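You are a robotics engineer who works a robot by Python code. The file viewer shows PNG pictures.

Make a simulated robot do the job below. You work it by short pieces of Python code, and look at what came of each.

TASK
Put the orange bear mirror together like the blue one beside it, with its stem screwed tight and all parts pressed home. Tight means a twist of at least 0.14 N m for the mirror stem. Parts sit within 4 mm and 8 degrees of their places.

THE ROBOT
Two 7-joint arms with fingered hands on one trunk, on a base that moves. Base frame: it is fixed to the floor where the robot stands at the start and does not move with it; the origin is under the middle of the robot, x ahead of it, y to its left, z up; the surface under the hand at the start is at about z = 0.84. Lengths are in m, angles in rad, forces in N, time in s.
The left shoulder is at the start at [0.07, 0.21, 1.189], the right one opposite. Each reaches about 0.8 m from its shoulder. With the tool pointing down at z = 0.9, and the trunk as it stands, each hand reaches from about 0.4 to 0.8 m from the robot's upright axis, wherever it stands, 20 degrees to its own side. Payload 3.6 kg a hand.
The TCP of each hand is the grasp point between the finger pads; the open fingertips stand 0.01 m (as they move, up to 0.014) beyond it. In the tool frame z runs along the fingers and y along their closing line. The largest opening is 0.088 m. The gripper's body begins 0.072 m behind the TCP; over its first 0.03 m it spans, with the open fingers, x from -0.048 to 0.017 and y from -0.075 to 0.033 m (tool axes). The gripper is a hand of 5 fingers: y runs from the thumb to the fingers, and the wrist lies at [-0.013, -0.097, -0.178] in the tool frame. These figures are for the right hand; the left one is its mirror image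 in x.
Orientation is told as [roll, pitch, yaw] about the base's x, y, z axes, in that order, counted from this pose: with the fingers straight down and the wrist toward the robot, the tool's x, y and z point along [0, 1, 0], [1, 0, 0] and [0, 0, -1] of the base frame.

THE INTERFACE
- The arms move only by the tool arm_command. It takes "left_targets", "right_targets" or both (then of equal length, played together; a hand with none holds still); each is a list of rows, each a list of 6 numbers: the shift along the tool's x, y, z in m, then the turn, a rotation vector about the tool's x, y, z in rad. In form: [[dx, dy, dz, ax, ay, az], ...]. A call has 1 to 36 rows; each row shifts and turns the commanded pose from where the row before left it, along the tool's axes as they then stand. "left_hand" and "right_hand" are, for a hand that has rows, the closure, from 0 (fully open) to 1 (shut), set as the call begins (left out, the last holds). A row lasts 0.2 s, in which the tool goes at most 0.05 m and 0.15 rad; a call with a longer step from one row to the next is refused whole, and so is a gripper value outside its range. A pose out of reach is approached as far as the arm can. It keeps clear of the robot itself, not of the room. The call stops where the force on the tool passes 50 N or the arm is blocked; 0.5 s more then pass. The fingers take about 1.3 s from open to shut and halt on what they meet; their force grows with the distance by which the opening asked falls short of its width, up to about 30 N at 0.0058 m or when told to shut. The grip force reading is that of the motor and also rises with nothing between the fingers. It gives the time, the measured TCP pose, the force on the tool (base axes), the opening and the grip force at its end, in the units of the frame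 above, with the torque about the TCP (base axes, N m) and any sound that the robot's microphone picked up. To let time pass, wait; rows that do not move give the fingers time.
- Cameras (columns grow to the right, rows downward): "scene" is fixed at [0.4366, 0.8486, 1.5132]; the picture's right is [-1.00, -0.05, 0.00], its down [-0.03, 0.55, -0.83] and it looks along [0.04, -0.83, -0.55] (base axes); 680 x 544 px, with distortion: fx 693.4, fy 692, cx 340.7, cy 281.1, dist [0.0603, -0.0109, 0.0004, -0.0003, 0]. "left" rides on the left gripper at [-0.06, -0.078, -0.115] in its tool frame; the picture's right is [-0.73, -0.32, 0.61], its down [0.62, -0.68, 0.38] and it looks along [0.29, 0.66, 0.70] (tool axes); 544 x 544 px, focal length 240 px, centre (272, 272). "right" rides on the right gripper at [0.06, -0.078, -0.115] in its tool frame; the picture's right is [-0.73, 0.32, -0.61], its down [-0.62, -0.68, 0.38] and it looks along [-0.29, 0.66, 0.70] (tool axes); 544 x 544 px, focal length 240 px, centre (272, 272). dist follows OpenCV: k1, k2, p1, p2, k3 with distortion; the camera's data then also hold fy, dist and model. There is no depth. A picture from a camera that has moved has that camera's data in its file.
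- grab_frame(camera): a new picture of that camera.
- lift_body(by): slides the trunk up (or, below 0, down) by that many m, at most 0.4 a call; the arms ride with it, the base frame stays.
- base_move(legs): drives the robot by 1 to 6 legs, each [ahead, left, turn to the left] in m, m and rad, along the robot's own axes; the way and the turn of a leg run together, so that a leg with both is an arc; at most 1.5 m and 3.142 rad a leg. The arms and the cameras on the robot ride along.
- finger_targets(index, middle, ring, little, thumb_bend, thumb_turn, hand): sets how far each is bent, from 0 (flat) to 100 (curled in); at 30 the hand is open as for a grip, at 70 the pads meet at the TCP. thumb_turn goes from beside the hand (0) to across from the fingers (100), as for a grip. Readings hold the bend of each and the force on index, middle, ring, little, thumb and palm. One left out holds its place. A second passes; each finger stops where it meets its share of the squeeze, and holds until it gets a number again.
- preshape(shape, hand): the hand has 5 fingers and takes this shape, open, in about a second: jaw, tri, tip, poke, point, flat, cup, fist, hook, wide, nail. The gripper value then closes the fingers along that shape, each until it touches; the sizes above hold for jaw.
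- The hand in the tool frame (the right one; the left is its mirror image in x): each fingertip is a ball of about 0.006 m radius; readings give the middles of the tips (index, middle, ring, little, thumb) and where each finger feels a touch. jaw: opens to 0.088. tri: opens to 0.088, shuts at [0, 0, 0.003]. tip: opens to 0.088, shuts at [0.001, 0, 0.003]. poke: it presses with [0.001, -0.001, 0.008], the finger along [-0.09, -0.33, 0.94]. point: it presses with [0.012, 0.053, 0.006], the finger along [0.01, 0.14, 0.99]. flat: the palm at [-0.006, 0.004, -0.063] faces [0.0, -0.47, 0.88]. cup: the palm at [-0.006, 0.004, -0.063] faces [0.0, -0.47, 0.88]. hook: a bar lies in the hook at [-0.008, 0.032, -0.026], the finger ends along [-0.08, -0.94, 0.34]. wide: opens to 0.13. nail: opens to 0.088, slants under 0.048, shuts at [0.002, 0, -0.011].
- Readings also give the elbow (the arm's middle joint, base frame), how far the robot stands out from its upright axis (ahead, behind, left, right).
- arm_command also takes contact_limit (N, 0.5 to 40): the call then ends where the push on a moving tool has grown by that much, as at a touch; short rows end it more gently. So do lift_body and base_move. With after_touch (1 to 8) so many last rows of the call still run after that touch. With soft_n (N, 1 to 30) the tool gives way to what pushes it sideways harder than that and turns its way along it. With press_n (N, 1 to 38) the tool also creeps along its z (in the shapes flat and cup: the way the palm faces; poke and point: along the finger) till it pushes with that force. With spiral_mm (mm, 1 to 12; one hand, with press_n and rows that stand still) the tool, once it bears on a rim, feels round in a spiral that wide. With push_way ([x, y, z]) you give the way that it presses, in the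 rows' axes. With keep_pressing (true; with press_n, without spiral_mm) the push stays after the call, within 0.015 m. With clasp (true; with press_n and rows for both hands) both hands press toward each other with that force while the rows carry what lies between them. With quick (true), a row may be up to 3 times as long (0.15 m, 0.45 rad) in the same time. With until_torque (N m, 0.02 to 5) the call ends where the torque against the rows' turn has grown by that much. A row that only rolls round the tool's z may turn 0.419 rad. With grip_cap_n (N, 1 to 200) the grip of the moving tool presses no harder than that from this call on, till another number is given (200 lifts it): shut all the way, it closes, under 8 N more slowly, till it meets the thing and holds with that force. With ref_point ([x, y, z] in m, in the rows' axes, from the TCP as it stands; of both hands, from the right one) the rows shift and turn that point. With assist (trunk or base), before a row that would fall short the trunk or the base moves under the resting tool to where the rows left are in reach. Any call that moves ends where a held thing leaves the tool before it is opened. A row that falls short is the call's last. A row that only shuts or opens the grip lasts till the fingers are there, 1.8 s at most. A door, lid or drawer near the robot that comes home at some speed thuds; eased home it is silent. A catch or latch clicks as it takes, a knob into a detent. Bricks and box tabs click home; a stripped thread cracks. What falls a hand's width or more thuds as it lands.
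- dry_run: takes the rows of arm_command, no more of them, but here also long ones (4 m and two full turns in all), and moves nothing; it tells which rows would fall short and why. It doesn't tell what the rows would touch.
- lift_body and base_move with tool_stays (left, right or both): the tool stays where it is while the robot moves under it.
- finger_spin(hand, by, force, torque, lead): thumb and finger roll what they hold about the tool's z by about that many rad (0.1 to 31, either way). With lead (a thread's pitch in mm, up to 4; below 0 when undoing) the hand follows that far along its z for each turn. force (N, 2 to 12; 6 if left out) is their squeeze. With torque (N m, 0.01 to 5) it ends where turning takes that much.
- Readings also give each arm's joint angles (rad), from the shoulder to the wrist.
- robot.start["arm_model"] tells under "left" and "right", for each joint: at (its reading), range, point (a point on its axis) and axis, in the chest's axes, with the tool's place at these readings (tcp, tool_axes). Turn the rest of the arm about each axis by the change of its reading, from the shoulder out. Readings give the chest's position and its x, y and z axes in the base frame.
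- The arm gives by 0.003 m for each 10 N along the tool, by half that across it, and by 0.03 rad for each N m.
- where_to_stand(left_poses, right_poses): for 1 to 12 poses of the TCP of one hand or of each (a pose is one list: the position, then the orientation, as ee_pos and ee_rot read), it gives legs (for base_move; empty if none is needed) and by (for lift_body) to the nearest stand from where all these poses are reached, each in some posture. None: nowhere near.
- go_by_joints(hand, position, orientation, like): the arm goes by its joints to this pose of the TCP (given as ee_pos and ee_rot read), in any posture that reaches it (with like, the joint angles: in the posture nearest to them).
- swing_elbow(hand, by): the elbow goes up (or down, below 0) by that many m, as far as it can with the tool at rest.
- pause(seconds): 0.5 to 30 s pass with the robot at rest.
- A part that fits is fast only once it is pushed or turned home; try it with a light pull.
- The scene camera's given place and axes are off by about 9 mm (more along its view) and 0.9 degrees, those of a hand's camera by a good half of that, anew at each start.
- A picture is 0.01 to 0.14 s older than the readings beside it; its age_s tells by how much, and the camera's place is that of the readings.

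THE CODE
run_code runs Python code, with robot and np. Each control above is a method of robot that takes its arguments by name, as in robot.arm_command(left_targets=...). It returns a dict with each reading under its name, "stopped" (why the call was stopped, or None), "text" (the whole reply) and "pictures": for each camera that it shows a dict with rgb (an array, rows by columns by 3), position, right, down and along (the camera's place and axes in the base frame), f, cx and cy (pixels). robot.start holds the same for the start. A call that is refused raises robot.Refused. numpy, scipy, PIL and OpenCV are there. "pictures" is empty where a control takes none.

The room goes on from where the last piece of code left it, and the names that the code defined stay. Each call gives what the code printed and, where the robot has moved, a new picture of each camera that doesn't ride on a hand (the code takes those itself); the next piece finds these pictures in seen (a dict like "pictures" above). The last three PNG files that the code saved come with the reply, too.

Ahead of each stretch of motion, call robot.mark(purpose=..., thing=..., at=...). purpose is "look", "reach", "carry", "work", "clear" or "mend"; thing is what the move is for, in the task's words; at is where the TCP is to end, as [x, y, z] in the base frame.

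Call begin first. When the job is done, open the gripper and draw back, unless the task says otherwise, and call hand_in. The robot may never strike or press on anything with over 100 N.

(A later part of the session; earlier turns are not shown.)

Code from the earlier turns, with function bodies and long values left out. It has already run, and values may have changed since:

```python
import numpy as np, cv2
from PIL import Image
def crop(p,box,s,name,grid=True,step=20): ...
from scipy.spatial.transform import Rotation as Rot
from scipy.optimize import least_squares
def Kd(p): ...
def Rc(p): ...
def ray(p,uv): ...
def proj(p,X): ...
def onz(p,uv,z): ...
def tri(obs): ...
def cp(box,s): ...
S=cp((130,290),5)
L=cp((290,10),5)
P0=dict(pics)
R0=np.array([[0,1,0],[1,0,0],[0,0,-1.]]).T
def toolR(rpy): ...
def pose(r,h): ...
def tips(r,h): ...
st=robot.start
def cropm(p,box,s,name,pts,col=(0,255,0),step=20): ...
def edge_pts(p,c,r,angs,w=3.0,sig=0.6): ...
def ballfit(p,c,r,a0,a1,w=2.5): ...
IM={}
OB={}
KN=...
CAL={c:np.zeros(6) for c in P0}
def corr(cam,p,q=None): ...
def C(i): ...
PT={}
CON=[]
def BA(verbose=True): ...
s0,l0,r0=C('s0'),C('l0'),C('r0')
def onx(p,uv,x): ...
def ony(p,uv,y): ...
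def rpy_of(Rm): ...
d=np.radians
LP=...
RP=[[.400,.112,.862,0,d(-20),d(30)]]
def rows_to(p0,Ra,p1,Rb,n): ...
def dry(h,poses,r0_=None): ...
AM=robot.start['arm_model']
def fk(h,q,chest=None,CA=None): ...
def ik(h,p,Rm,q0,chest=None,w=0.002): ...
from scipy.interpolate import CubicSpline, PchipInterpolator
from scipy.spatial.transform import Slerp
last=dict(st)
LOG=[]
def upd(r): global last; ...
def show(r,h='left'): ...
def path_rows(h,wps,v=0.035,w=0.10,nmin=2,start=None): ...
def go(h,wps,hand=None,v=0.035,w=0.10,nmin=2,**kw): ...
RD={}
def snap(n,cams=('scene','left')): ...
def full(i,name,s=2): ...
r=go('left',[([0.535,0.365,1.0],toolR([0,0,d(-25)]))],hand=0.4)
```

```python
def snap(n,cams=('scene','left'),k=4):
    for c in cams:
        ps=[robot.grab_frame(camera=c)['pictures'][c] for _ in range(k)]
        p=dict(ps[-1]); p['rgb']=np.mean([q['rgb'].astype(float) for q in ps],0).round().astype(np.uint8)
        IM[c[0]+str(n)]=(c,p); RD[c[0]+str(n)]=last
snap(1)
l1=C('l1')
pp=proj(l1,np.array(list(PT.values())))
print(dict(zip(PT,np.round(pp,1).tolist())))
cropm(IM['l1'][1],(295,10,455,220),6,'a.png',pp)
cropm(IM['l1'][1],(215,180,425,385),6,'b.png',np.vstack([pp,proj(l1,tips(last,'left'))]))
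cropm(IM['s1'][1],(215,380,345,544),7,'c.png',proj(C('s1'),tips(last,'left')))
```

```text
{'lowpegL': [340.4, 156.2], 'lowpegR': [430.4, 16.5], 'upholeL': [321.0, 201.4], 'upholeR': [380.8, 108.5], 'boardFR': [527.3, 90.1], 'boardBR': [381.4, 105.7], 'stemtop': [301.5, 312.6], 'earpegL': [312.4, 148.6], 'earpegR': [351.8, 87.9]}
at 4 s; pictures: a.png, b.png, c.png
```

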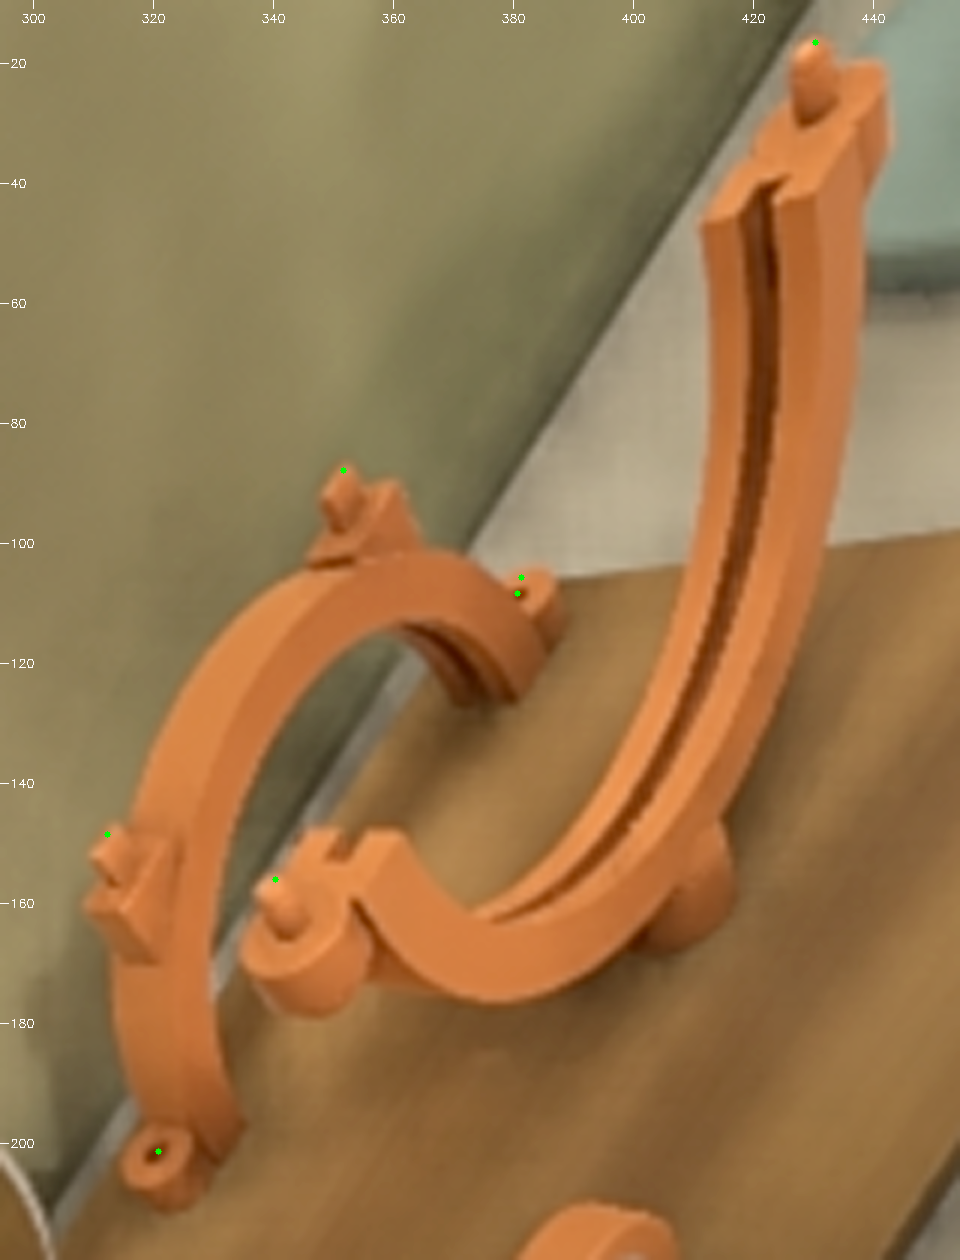

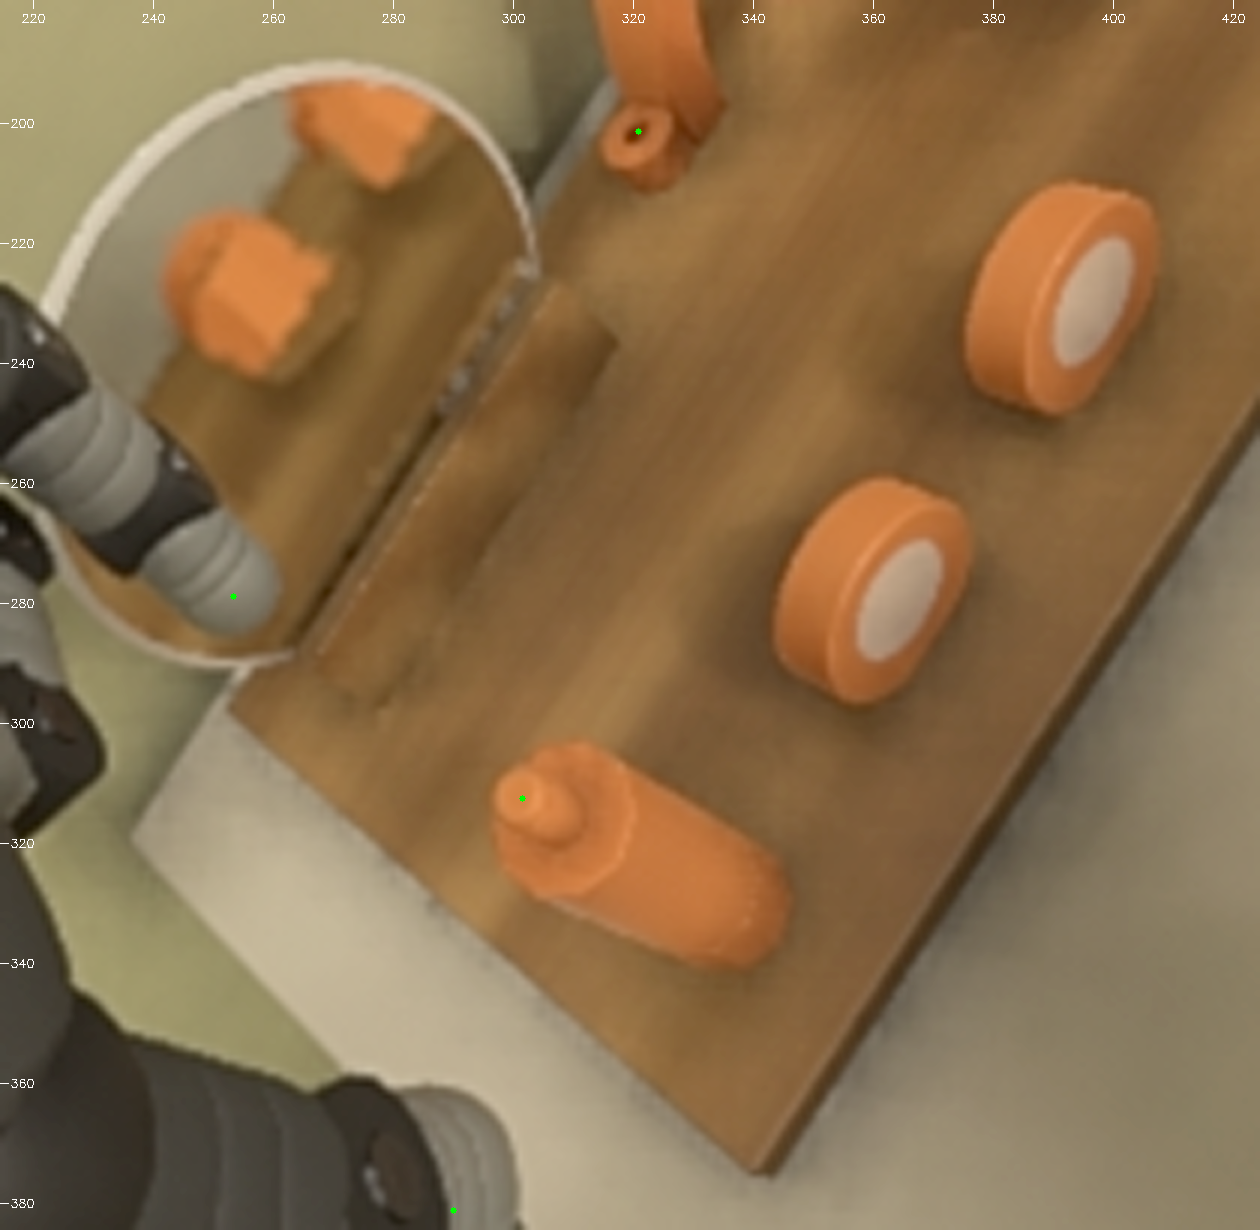

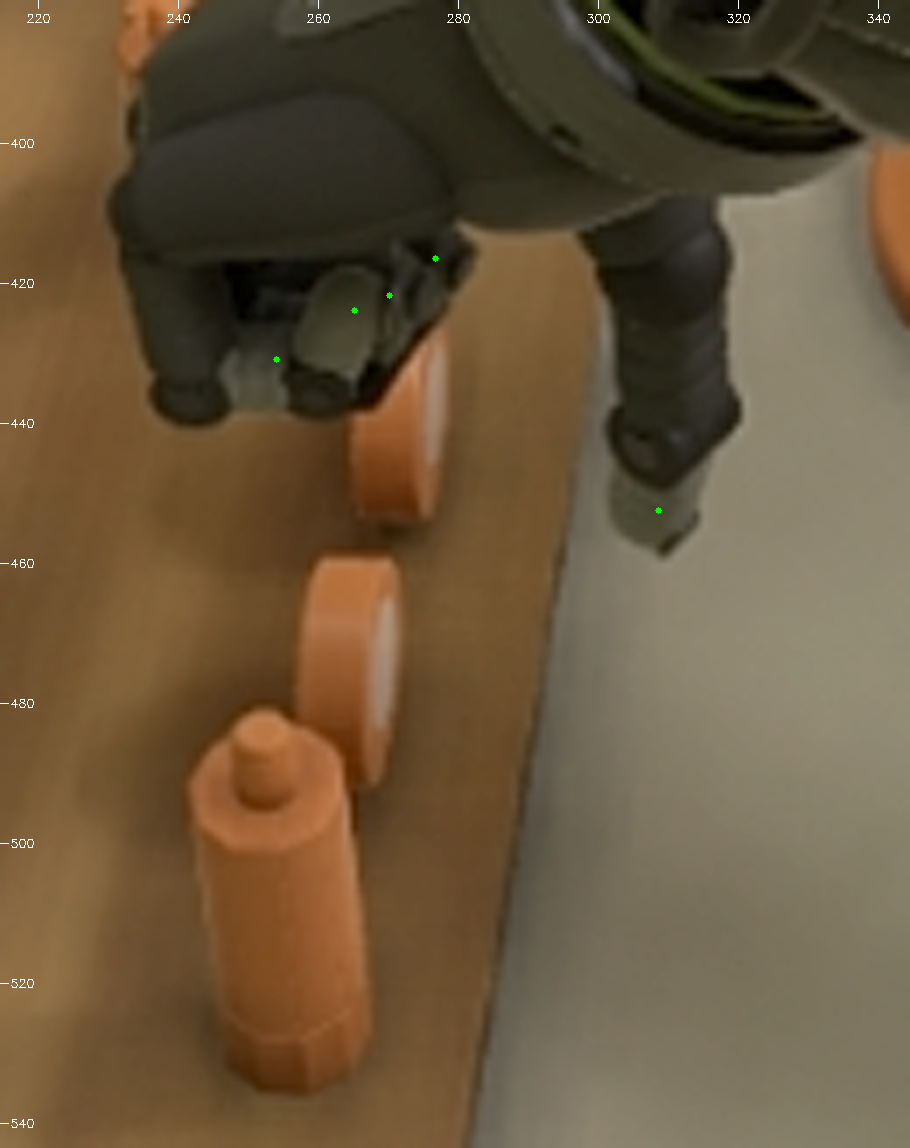

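```python
A=cp((295,10),6);Bq=cp((215,180),6);Cq=cp((215,380),7)
def add(i,**kw):
    for k,uv in kw.items(): OB.setdefault(k,{})[i]=tuple(uv)
add('l1',lowpegL=A(271,881),lowpegR=A(815,44),upholeL=A(156,1152),upholeR=A(520,593),earpegL=A(107,832),earpegR=A(343,468),stemtop=Bq(518,794),stemsh=Bq(565,818),boardFL=Bq(759,1169),boardBL=Bq(229,707),boardFR=(525.3,89.8),ear1f=Bq(1093,302),ear2f=Bq(899,600))
add('s1',stemsh=Cq(267,786),ear2f=Cq(382,668))
add('s0',ear1f=S(735,738)); OB['stemtop']['s0']=Cq(263,726)
add('l0',boardFL=L(355,1262),boardBL=L(145,1005),ear1f=L(710,878),ear2f=L(534,1010))
del OB['boardBR']
CON[:]=[lambda p:[(p['lowpegL'][2]-p['lowpegR'][2])/.0005,(p['upholeL'][2]-p['upholeR'][2])/.0005,(p['earpegL'][2]-p['earpegR'][2])/.0005,(p['boardFR'][2]-p['boardFL'][2])/.0007,(p['boardFR'][2]-p['boardBL'][2])/.0007,(p['ear1f'][2]-p['ear2f'][2])/.0005]]
T1=tips(last,'left')
KN+=[('l1',T1[0],Bq(233,588),.8),('s1',T1[4],Cq(655,503),1.2)]
BA()
s1=C('s1');l1=C('l1'); z=PT['stemsh'][2]
print('stem dia',np.linalg.norm(onz(s1,Cq(189,790),z)-onz(s1,Cq(345,785),z)),'peg dia',np.linalg.norm(onz(s1,Cq(234,750),z+.006)-onz(s1,Cq(294,750),z+.006)))
print('stem foot front',onz(s1,Cq(300,1093),PT['boardFL'][2]))
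Bb=cp((320,350),8)
print('boss',[onz(s1,Bb(*u),.853) for u in[(420,410),(515,478)]],[onz(s1,Bb(*u),.857) for u in[(512,408),(515,458)]])
```

```text
lowpegL [0.6095 0.2181 0.948 ] {'s0': (-0.7, 0.1), 'l0': (0.5, -0.1), 'r0': (-0.3, -0.4), 'l1': (0.3, -0.1)}
lowpegR [0.6074 0.067  0.948 ] {'s0': (-0.1, 0.1), 'l0': (0.3, 0.1), 'r0': (-0.0, -0.0), 'l1': (-0.2, -0.0)}
upholeL [0.6833 0.2225 0.8648] {'s0': (-0.6, -0.0), 'l0': (0.1, -0.2), 'r0': (-0.7, 0.3), 'l1': (0.2, -0.2)}
upholeR [0.6812 0.0708 0.8648] {'l0': (0.2, 0.2), 'r0': (0.1, 0.4), 'l1': (-0.4, 0.0)}
boardFR [0.5383 0.0556 0.8511] {'s0': (0.4, 0.3), 'r0': (0.3, -0.5), 'l1': (0.1, -0.0)}
stemtop [0.5702 0.3569 0.925 ] {'s0': (-0.0, 0.1), 'l0': (-0.3, -0.4), 'l1': (0.2, 0.1)}
earpegL [0.6824 0.1896 0.9256] {'s0': (0.3, -0.2), 'l0': (-1.1, 0.1), 'r0': (0.3, 1.1), 'l1': (-0.1, 0.2)}
earpegR [0.681  0.1034 0.9255] {'s0': (0.7, -0.4), 'l0': (-0.2, -0.0), 'r0': (0.3, -0.4), 'l1': (-0.0, 0.2)}
stemsh [0.5707 0.3569 0.9112] {'l1': (-0.0, -0.1), 's1': (0.1, 0.0)}
boardFL [0.542  0.3903 0.8511] {'l1': (0.2, 0.1), 'l0': (-0.3, -0.4)}
boardBL [0.7099 0.3887 0.8511] {'l1': (-0.1, 0.3), 'l0': (0.2, -0.5)}
ear1f [0.5638 0.2381 0.871 ] {'l1': (0.2, -0.3), 's0': (-0.1, 0.1), 'l0': (-0.2, 0.3)}
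ear2f [0.5646 0.298  0.871 ] {'l1': (-0.1, 0.2), 's1': (-0.2, -0.4), 'l0': (0.1, 0.2)}
  kn r0 [1.  0.7];  kn r0 [-0.3 -1.2];  kn r0 [-0.1  0.3];  kn r0 [-1.4 -0.5];  kn l0 [-0.3 -1. ];  kn l0 [ 0.4 -0.5];  kn l0 [0. 1.];  kn l0 [-1.2 -1.4];  kn s0 [-0.6  0.3];  kn s0 [ 0.1 -0.3];  kn s0 [-0.6  0.1];  kn s0 [ 2.5 -0.5];  kn l1 [0.1 1. ];  kn s1 [0.5 0.9];
{'scene': array([ 0.0034, -0.0024, -0.0127,  0.0016, -0.0174,  0.0145]), 'left': array([ 0.0059,  0.0023,  0.0188, -0.006 , -0.0044, -0.0178]), 'right': array([ 0.0007, -0.0001,  0.003 , -0.0004, -0.0004, -0.006 ])}
stem dia 0.024278022820391616 peg dia 0.009364299558903211
stem foot front [0.569  0.3677 0.8511]
boss [array([0.4442, 0.1488, 0.853 ]), array([0.4278, 0.1648, 0.853 ])] [array([0.4284, 0.152 , 0.857 ]), array([0.4279, 0.1641, 0.857 ])]
at 4 s; pictures: none, as the robot has not moved
```

```python
Rs=toolR([0,0,d(-35)])
r=go('left',[([0.568,0.3575,0.955],Rs),([0.5707,0.3569,0.902],Rs)],v=0.025)
snap(2); l2=C('l2')
pp=proj(l2,np.array(list(PT.values())))
cropm(IM['l2'][1],(200,200,420,440),5,'a.png',np.vstack([pp,proj(l2,tips(last,'left'))]))
full('l2','b.png'); print(r['left_fingertips'],r['left_elbow'])
```

```text
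t 5.9 stop None | left [0.5711, 0.3561, 0.9022] [-0.003, -0.003, -0.611] F [-0.1, 0.6, -0.3] M [-0.02, -0.01, -0.04] gap 0.0519 grip 0.0 ff [0.1, 0.5, 0.1, 0.0, 0.0, 0.0]
    ['left_touch: [-, [0.005, 0.0005, -0.0206], -, -, -]', "left joints allow a turn about the tool's z of: [0.698, -1.222]"]
[[-0.0005, 0.0321, 0.0031], [0.007, -0.0039, -0.0396], [0.0212, -0.0061, -0.0461], [0.0307, -0.0073, -0.0523], [-0.0004, -0.033, 0.003]] [0.2042, 0.4558, 1.0578]
at 6 s; pictures: scene, a.png, b.png
```

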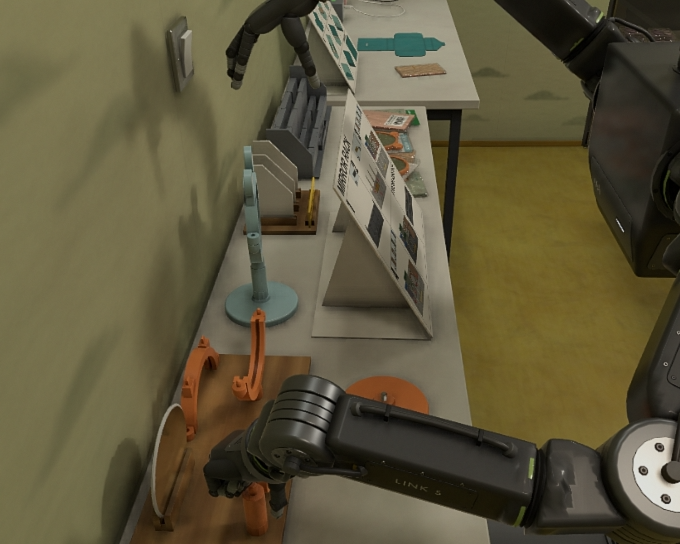

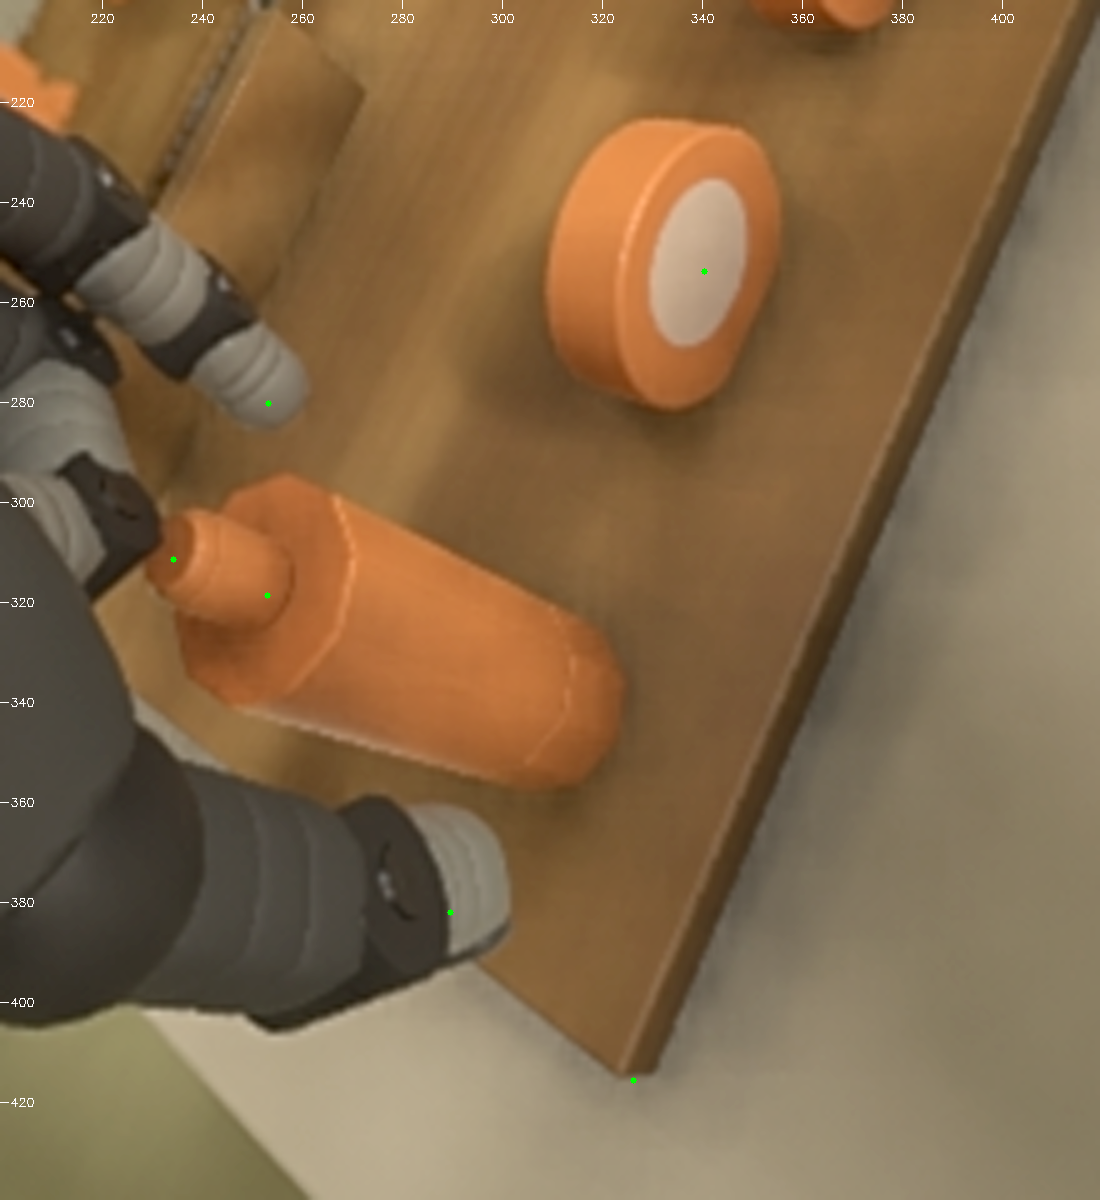

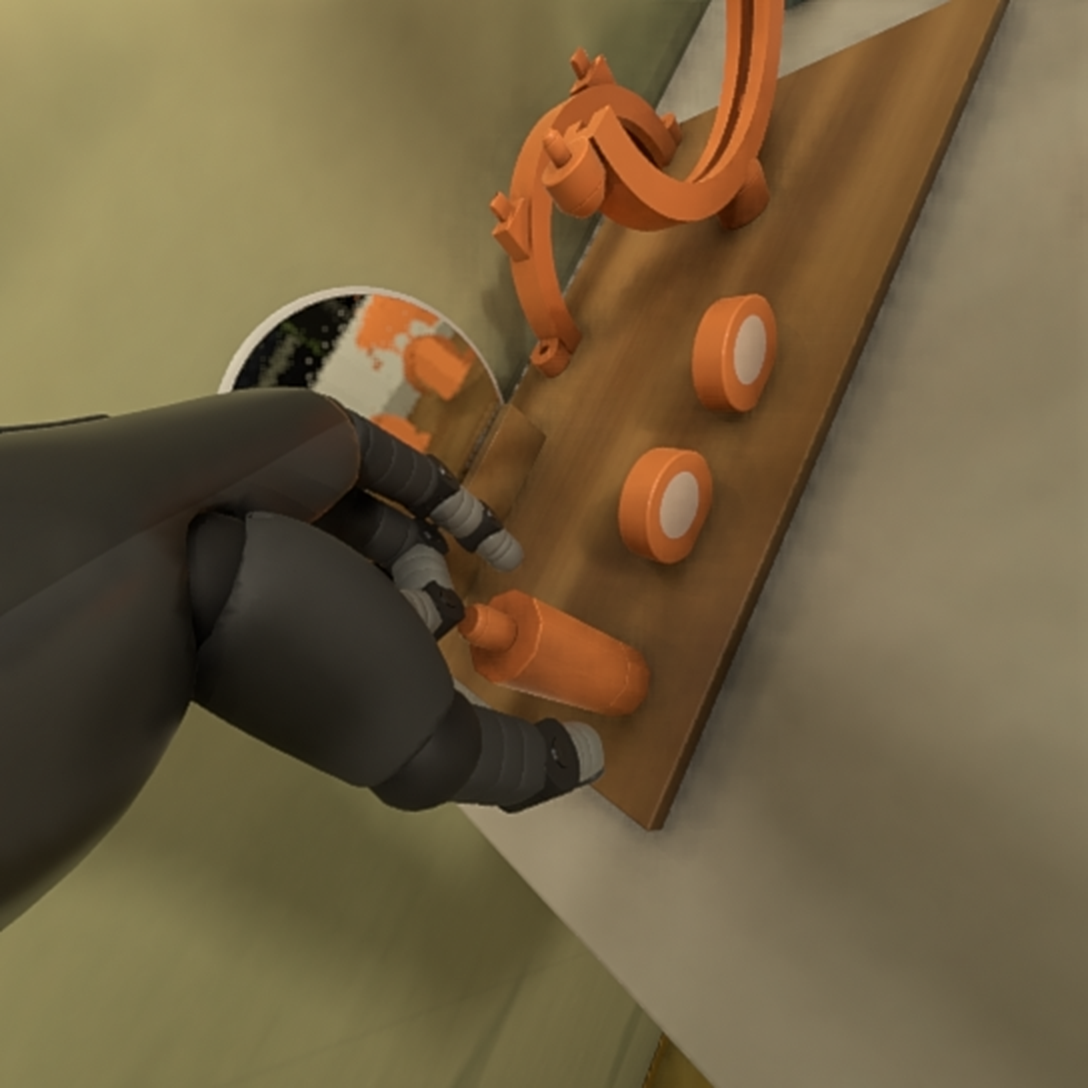

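```python
cropm(IM['l2'][1],(235,10,400,215),6,'a.png',pp)
crop(IM['s2'][1],(340,365,440,425),10,'b.png')
crop(IM['s2'][1],(200,440,300,544),8,'c.png')
```

```text
at 6 s; pictures: a.png, b.png, c.png
```

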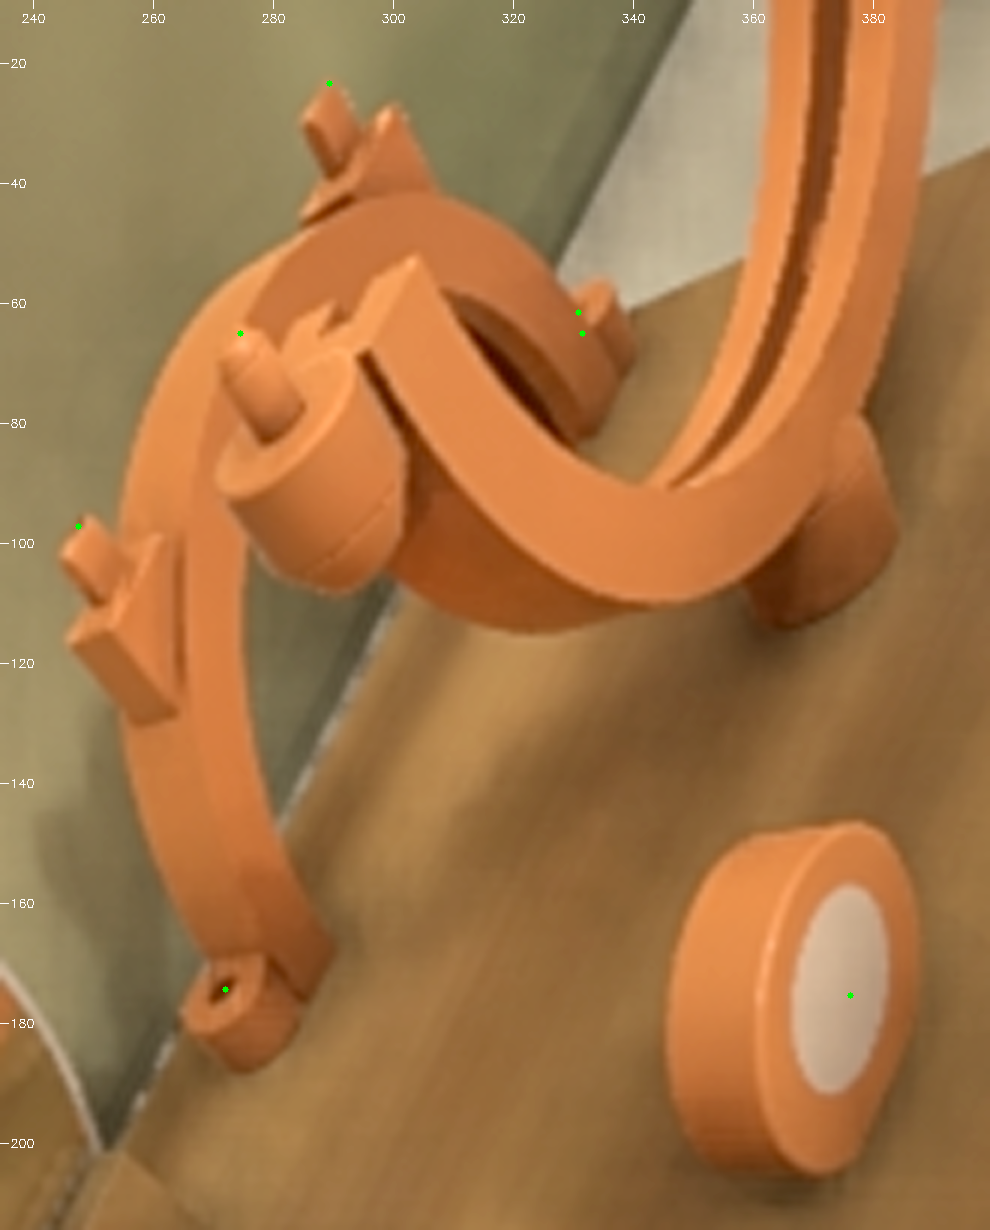

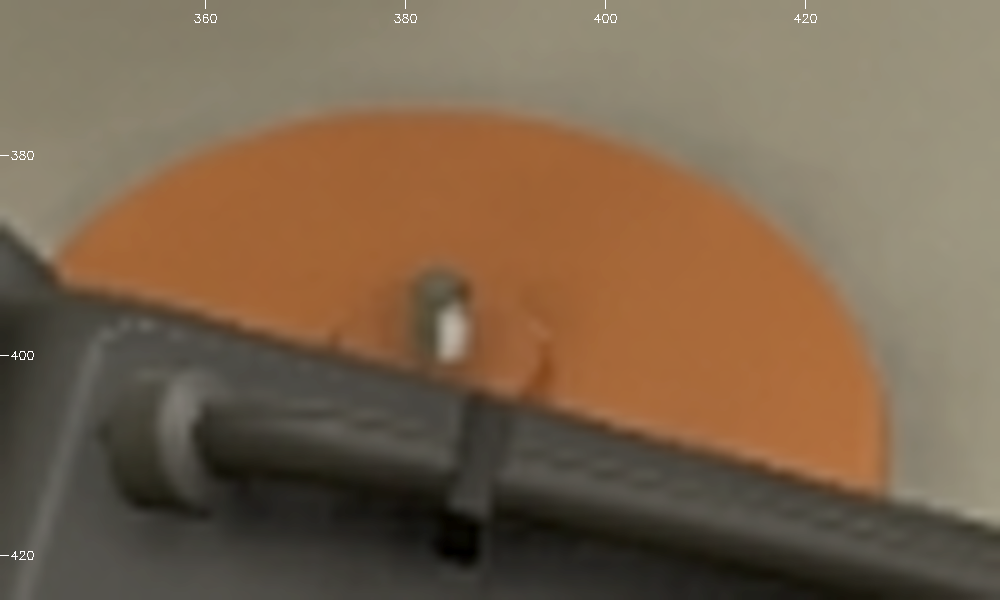

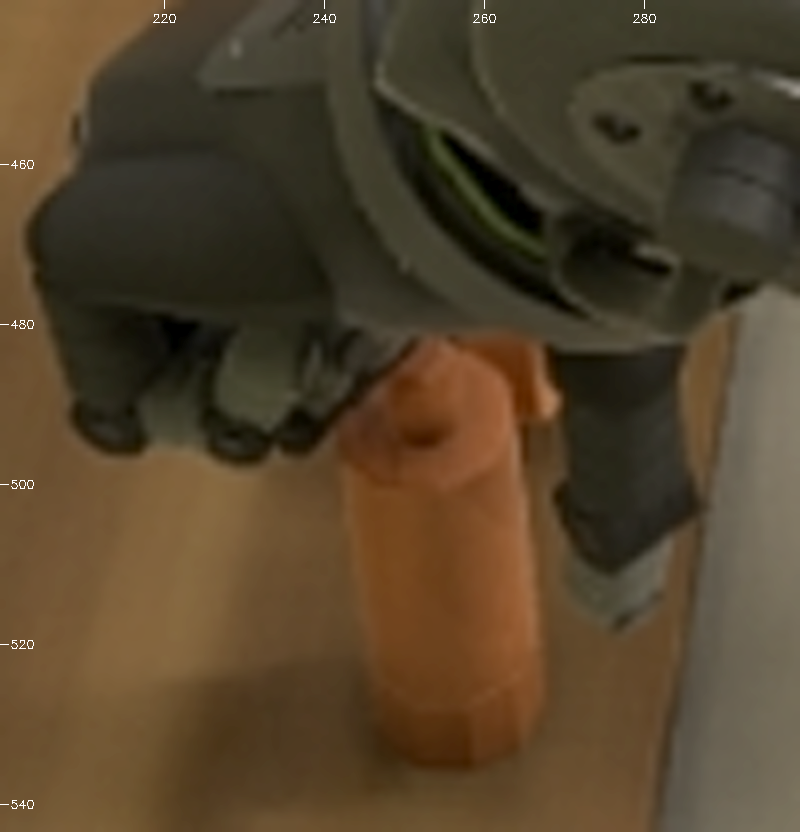

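```python
A2=cp((235,10),6);B2=cp((200,200),5)
add('l2',lowpegL=A2(241,336),upholeL=A2(222,988),earpegL=A2(80,527),earpegR=A2(327,85),ear1f=A2(840,989),ear2f=B2(698,262),boardFL=B2(620,1075))
PN={}
def corr(cam,p,q=None,n=None):
    q=CAL[cam] if q is None else q
    if n is not None: q=q+n
    Rm=Rc(p); R2=Rm@Rot.from_rotvec(q[3:]).as_matrix()
    o=dict(p); o['position']=np.array(p['position'])+Rm@q[:3]; o['right'],o['down'],o['along']=R2.T
    return o
def C(i): return corr(*IM[i],n=PN.get(i))
def BA(verbose=True):
    names=[k for k in OB if len(OB[k])>=2]; cams=['scene','left','right']
    used=sorted({i for k in names for i in OB[k] if i[0]!='s'})
    x0=np.concatenate([CAL[c] for c in cams]+[tri([(C(i),uv) for i,uv in OB[k].items()])[0] for k in names]+[PN.get(i,np.zeros(6)) for i in used]); o0=18+3*len(names)
    def res(x,show=False):
        cal={c:x[6*j:6*j+6] for j,c in enumerate(cams)}; pts={k:x[18+3*j:21+3*j] for j,k in enumerate(names)}
        pn={i:x[o0+6*j:o0+6*j+6] for j,i in enumerate(used)}
        need={i for k in names for i in OB[k]}|{k[0] for k in KN}
        cc={i:corr(IM[i][0],IM[i][1],cal[IM[i][0]],pn.get(i)) for i in need}; o=[]
        for c in cams: o+=list(cal[c][:3]/(np.array([.007,.007,.014]) if c=='scene' else np.array([.004,.004,.01])))+list(cal[c][3:]/(.014 if c=='scene' else .009))
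        for i in used: o+=list(pn[i][:3]/.0003)+list(pn[i][3:]/.0012)
        for k in names:
            e=[proj(cc[i],pts[k])[0]-uv for i,uv in OB[k].items()]
            if show: print(k,pts[k],{i:tuple(np.round(v,1).tolist()) for i,v in zip(OB[k],e)})
            o+=list(np.ravel(e)/.4)
        for i,X,uv,s in KN:
            e=proj(cc[i] if i[0]=='s' else corr(IM[i][0],IM[i][1],cal[IM[i][0]]),X)[0]-uv; o+=list(e/s)
            if show: print('  kn',i,np.round(e,1),end=';')
        for f in CON: o+=list(f(pts))
        return np.array(o)
    f=least_squares(res,x0,loss='soft_l1',f_scale=1.5,x_scale=.005,max_nfev=25)
    for j,c in enumerate(cams): CAL[c]=f.x[6*j:6*j+6]
    for j,k in enumerate(names): PT[k]=f.x[18+3*j:21+3*j]
    for j,i in enumerate(used): PN[i]=f.x[o0+6*j:o0+6*j+6]
    if verbose: res(f.x,True); print(); print(CAL); print(PN)
BA()
l2=C('l2'); p,Rm=pose(last,'left')
for nm,uv,z in(('top',B2(172,547),PT['stemtop'][2]),('sh',B2(265,590),PT['stemsh'][2])):
    X=onz(l2,uv,z); print(nm,X,Rm.T@(X-p))
for i in('l0','l1','l2'):
    p_,R_=pose(RD.get(i,st),'left'); q=IM[i][1]; print(i,R_.T@(q['position']-p_),(R_.T@Rc(q))[:,2])
```

```text
lowpegL [0.6101 0.2176 0.9477] {'s0': (-0.8, 0.3), 'l0': (0.7, 0.1), 'r0': (-0.2, -0.3), 'l1': (0.5, -0.1), 'l2': (-0.3, -0.1)}
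lowpegR [0.6078 0.0665 0.9479] {'s0': (-0.1, 0.1), 'l0': (0.3, 0.0), 'r0': (-0.0, 0.2), 'l1': (-0.2, 0.1)}
upholeL [0.6841 0.2224 0.8652] {'s0': (-0.8, -0.0), 'l0': (0.1, -0.1), 'r0': (-0.7, 0.0), 'l1': (0.2, -0.2), 'l2': (0.1, 0.0)}
upholeR [0.6818 0.0707 0.8653] {'l0': (0.1, 0.1), 'r0': (0.0, 0.4), 'l1': (-0.3, 0.0)}
boardFR [0.5391 0.0553 0.8508] {'s0': (0.3, 0.4), 'r0': (0.2, -0.4), 'l1': (0.1, -0.1)}
stemtop [0.5706 0.3569 0.9254] {'s0': (0.1, 0.1), 'l0': (-0.1, -0.2), 'l1': (0.1, 0.0)}
earpegL [0.6829 0.1892 0.9257] {'s0': (0.3, -0.2), 'l0': (-1.0, 0.3), 'r0': (0.3, 1.1), 'l1': (0.2, 0.2), 'l2': (-0.4, -0.1)}
earpegR [0.6815 0.103  0.9258] {'s0': (0.7, -0.5), 'l0': (-0.2, -0.0), 'r0': (0.3, -0.4), 'l1': (0.1, 0.3), 'l2': (0.1, 0.1)}
stemsh [0.5712 0.3569 0.9115] {'l1': (-0.1, -0.1), 's1': (0.1, 0.1)}
boardFL [0.5434 0.3907 0.8509] {'l1': (-0.4, 0.1), 'l0': (-0.4, -0.2), 'l2': (0.4, -0.1)}
boardBL [0.7122 0.3888 0.8508] {'l1': (-0.1, 0.2), 'l0': (0.2, -0.3)}
ear1f [0.5643 0.2385 0.872 ] {'l1': (-0.1, -0.4), 's0': (-0.1, 0.0), 'l0': (-0.3, 0.2), 'l2': (0.2, 0.1)}
ear2f [0.565  0.2979 0.8719] {'l1': (-0.1, -0.1), 's1': (-0.1, -0.8), 'l0': (0.3, 0.0), 'l2': (-0.0, 0.4)}
  kn r0 [0.9 0.6];  kn r0 [-0.4 -1.2];  kn r0 [-0.1  0.3];  kn r0 [-1.6 -0.2];  kn l0 [-0.3 -1.1];  kn l0 [ 0.5 -0.5];  kn l0 [0.1 1. ];  kn l0 [-1.7 -1.8];  kn s0 [-0.9  0.5];  kn s0 [-0.2 -0.3];  kn s0 [-0.4 -0.1];  kn s0 [ 2.7 -0.4];  kn l1 [-0.   0.8];  kn s1 [0.9 1.1];
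{'scene': array([ 0.0039, -0.0026, -0.0124,  0.0013, -0.0182,  0.0166]), 'left': array([ 0.0065,  0.0029,  0.0188, -0.0026, -0.0081, -0.017 ]), 'right': array([ 0.0006,  0.0003,  0.0035,  0.0013,  0.0005, -0.0061])}
{'l0': array([ 0.    , -0.    , -0.    ,  0.0005,  0.0002,  0.0007]), 'l1': array([-0.0001, -0.0001,  0.0001, -0.0003, -0.0004, -0.0002]), 'l2': array([ 0.0001,  0.0002, -0.0001, -0.0004,  0.0001, -0.0007]), 'r0': array([ 0.    ,  0.    ,  0.    , -0.    , -0.    , -0.0002])}
top [0.5701 0.3563 0.9254] [-0.0005 -0.0009 -0.0232]
sh [0.5704 0.3568 0.9115] [ 0.0002 -0.0009 -0.0093]
l0 [-0.0601 -0.0783 -0.1145] [0.2909 0.6558 0.6966]
l1 [-0.0592 -0.0771 -0.1138] [0.2904 0.6595 0.6934]
l2 [-0.0603 -0.0764 -0.1153] [0.2905 0.6564 0.6963]
at 6 s; pictures: none, as the robot has not moved
```

```python
MR={};MP={}
for h in('left','right'):
    p_,R_=pose(st,h); MR[h]=R_.T@Rc(P0[h])
MP['left']=np.array([-.06,-.078,-.115]);MP['right']=np.array([.06,-.078,-.115])
def tpose(i):
    h,q=IM[i]; R_=Rc(q)@MR[h].T; return np.array(q['position'])-R_@MP[h],R_
for i in('l0','l1','l2'): a,b=tpose(i); print(i,a,rpy_of(b))
def cmd(h,rows,hand=None,**kw):
    a={h+'_targets':[[float(x) for x in r_] for r_ in rows]}
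    if hand is not None: a[h+'_hand']=float(hand)
    r=upd(robot.arm_command(**a,**kw)); show(r,h); return r
Z=[0]*6
r=cmd('left',[[0,-.0008,-.002,0,0,0],Z,Z,Z,Z],hand=1.0,grip_cap_n=15)
print(r['left_fingertips'])
snap(3); l3=C('l3')
cropm(IM['l3'][1],(200,230,380,410),6,'a.png',proj(l3,tips(last,'left')))
```

```text
l0 [0.374 0.447 1.128] [0. 0. 0.]
l1 [0.5351 0.365  1.0008] [ 0.0049 -0.0016 -0.4357]
l2 [0.5722 0.3548 0.9026] [-0.0035 -0.0038 -0.6111]
t 7.5 stop None | left [0.5702, 0.3562, 0.9045] [-0.003, -0.003, -0.611] F [0.5, 0.1, -0.6] M [0.03, -0.02, -0.04] gap 0.0171 grip 14.7 ff [2.7, 0.0, 0.1, 0.0, 2.8, 0.1]
    ['left_mean force: [-0.07, -0.09, 0.21]', 'left_touch: [[0.0021, 0.0097, 0.0043], -, -, -, [0.0014, -0.0141, 0.0033]]', 'right_mean force: [-0.05, 0.07, -0.01]', "left joints allow a turn about the tool's z of: [0.698, -1.222]"]
[[0.0003, 0.0151, 0.0037], [0.007, -0.0039, -0.0396], [0.0212, -0.0061, -0.0461], [0.0307, -0.0073, -0.0523], [0.0002, -0.0188, 0.0028]]
at 7 s; pictures: scene, a.png
```

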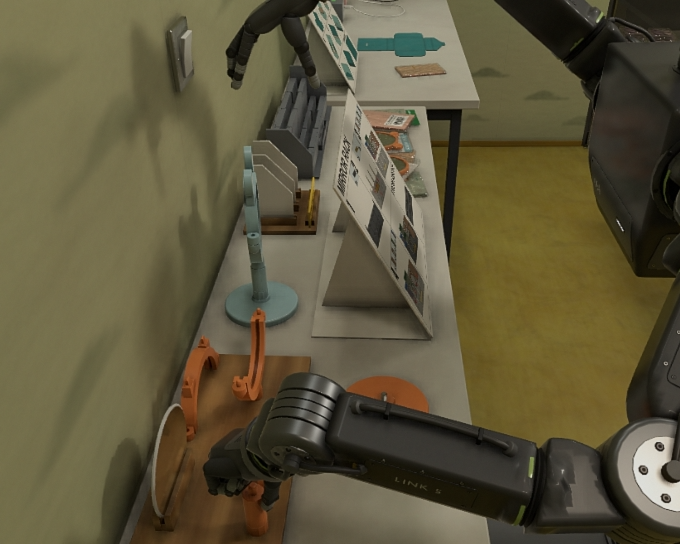

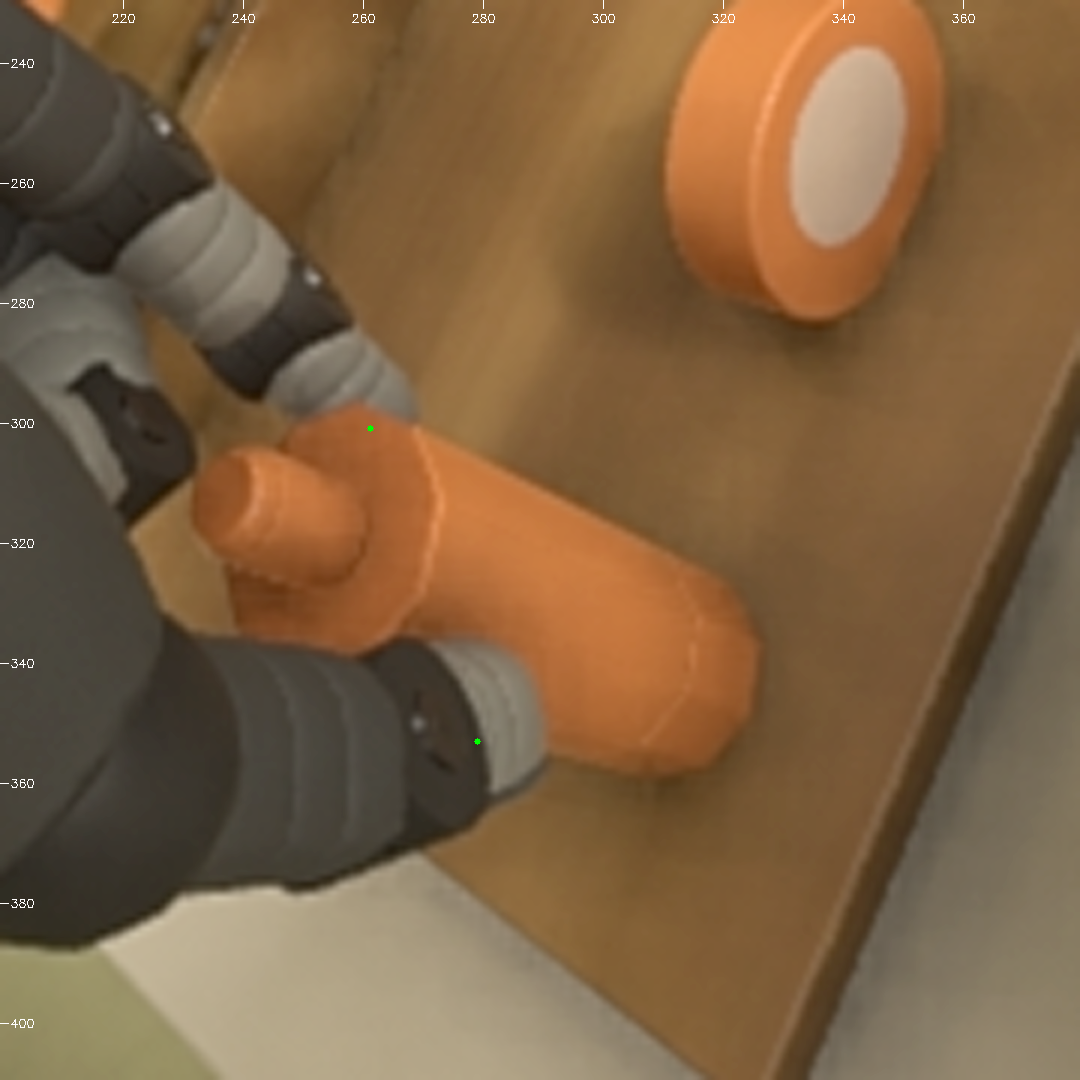

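```python
def family(h,P,q0):
    rg=np.array(AM[h]['range']); out=[]
    p,Rm=np.array(P[:3]),toolR(P[3:])
    for ez in np.arange(0.92,1.42,0.05):
        best=None
        for qq in q0:
            def res(q):
                a,b,pts=fk(h,q); return np.r_[a-p,0.2*Rot.from_matrix(Rm.T@b).as_rotvec(),0.1*(pts[3][2]-ez)]
            f=least_squares(res,np.clip(qq,rg[:,0]+1e-3,rg[:,1]-1e-3),bounds=(rg[:,0],rg[:,1]),max_nfev=60)
            if np.linalg.norm(f.fun)<1e-3:
                pts=fk(h,f.x)[2]; print('  ',np.round(f.x,2),'margin',round(min(np.min(f.x-rg[:,0]),np.min(rg[:,1]-f.x)),2),'elb',np.round(pts[3],2),'wr',np.round(pts[5],2))
qr=np.array(st['right_joint angles'])
for P in ([.405,.110,.86,0,d(-20),d(30)],[.41,.108,.86,0,d(-20),d(50)],[.41,.108,.86,0,d(-5),d(50)]):
    print(P); family('right',P,[np.array([1.3,.3,-1.5,2,-2.3,1.1,-1.0])])
print(last['right_joint angles'],last['right_elbow'],last['left_joint angles'])
```

```text
[0.405, 0.11, 0.86, 0, np.float64(-0.3490658503988659), np.float64(0.5235987755982988)]
   [ 1.93 -0.4  -2.57  2.01 -2.86  1.15 -0.45] margin 0.0 elb [ 0.34 -0.08  1.26] wr [0.28 0.02 0.99]
[0.41, 0.108, 0.86, 0, np.float64(-0.3490658503988659), np.float64(0.8726646259971648)]
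[0.41, 0.108, 0.86, 0, np.float64(-0.08726646259971647), np.float64(0.8726646259971648)]
   [ 0.45  0.13 -0.96  1.92 -2.82  1.33 -2.9 ] margin 0.04 elb [ 0.22 -0.23  0.92] wr [0.35 0.01 1.03]
   [ 0.73  0.27 -1.25  1.92 -2.71  1.21 -2.59] margin 0.16 elb [ 0.28 -0.26  0.97] wr [0.35 0.01 1.03]
   [ 0.97  0.31 -1.49  1.92 -2.64  1.1  -2.36] margin 0.22 elb [ 0.32 -0.28  1.02] wr [0.35 0.01 1.03]
   [ 1.18  0.31 -1.7   1.92 -2.61  1.   -2.15] margin 0.25 elb [ 0.35 -0.28  1.07] wr [0.35 0.01 1.03]
   [ 1.37  0.26 -1.9   1.92 -2.61  0.89 -1.93] margin 0.26 elb [ 0.37 -0.26  1.12] wr [0.35 0.01 1.03]
   [ 1.56  0.18 -2.09  1.92 -2.63  0.79 -1.69] margin 0.23 elb [ 0.38 -0.24  1.17] wr [0.35 0.01 1.03]
   [ 1.73  0.06 -2.28  1.92 -2.71  0.69 -1.39] margin 0.16 elb [ 0.38 -0.21  1.22] wr [0.35 0.01 1.03]
   [ 1.9  -0.12 -2.46  1.92 -2.86  0.59 -0.99] margin 0.0 elb [ 0.36 -0.16  1.27] wr [0.35 0.01 1.03]
[2.26, 0.236, -1.791, 1.333, -1.48, 1.379, -2.056] [0.3096, -0.2545, 1.3753] [0.675, 0.965, -0.555, 1.449, 1.356, -1.117, -0.456]
at 7 s; pictures: none, as the robot has not moved
```

```python
robot.mark(purpose='carry',thing='mirror stem',at=[0.428,0.153,0.912])
Rs=toolR([0,0,d(-20)])
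r=go('left',[([0.566,0.355,0.95],toolR([0,0,d(-34)])),([0.50,0.27,0.965],toolR([0,0,d(-27)])),([0.4295,0.154,0.934],Rs)],v=0.03)
print(r['left_fingertips'],r['left_elbow'],r['left_joint angles'])
snap(4); l4=C('l4'); print(tpose('l4')[0],rpy_of(tpose('l4')[1]))
crop(IM['l4'][1],(220,270,420,450),6,'a.png')
crop(IM['s4'][1],(330,320,440,450),9,'b.png')
full('l4','c.png')
```

```text
t 9.8 stop stopped in row 10 (left hand): the held thing left the tool; the commanded pose is now the measured one | left [0.4818, 0.2452, 0.9618] [0.001, -0.001, -0.444] F [-0.6, 0.3, 0.0] M [-0.03, -0.03, 0.01] gap 0.0001 grip 0.0 ff [0.0, 0.0, 0.1, 0.0, 0.0, 0.0]
    ["left joints allow a turn about the tool's z of: [1.92, -0.524]", 'stopped in row 10 (left hand): the held thing left the tool; the commanded pose is now the measured one']
[[-0.0011, 0.0056, 0.0046], [0.0075, -0.0038, -0.0393], [0.0216, -0.0056, -0.0465], [0.03, -0.0067, -0.0519], [-0.001, -0.0087, 0.0031]] [0.1757, 0.4787, 1.0771] [0.581, 1.101, -0.571, 2.129, 1.051, -1.21, 0.346]
[0.482  0.2457 0.9621] [-0.0016 -0.0038 -0.4448]
at 10 s; pictures: scene, a.png, b.png, c.png
```

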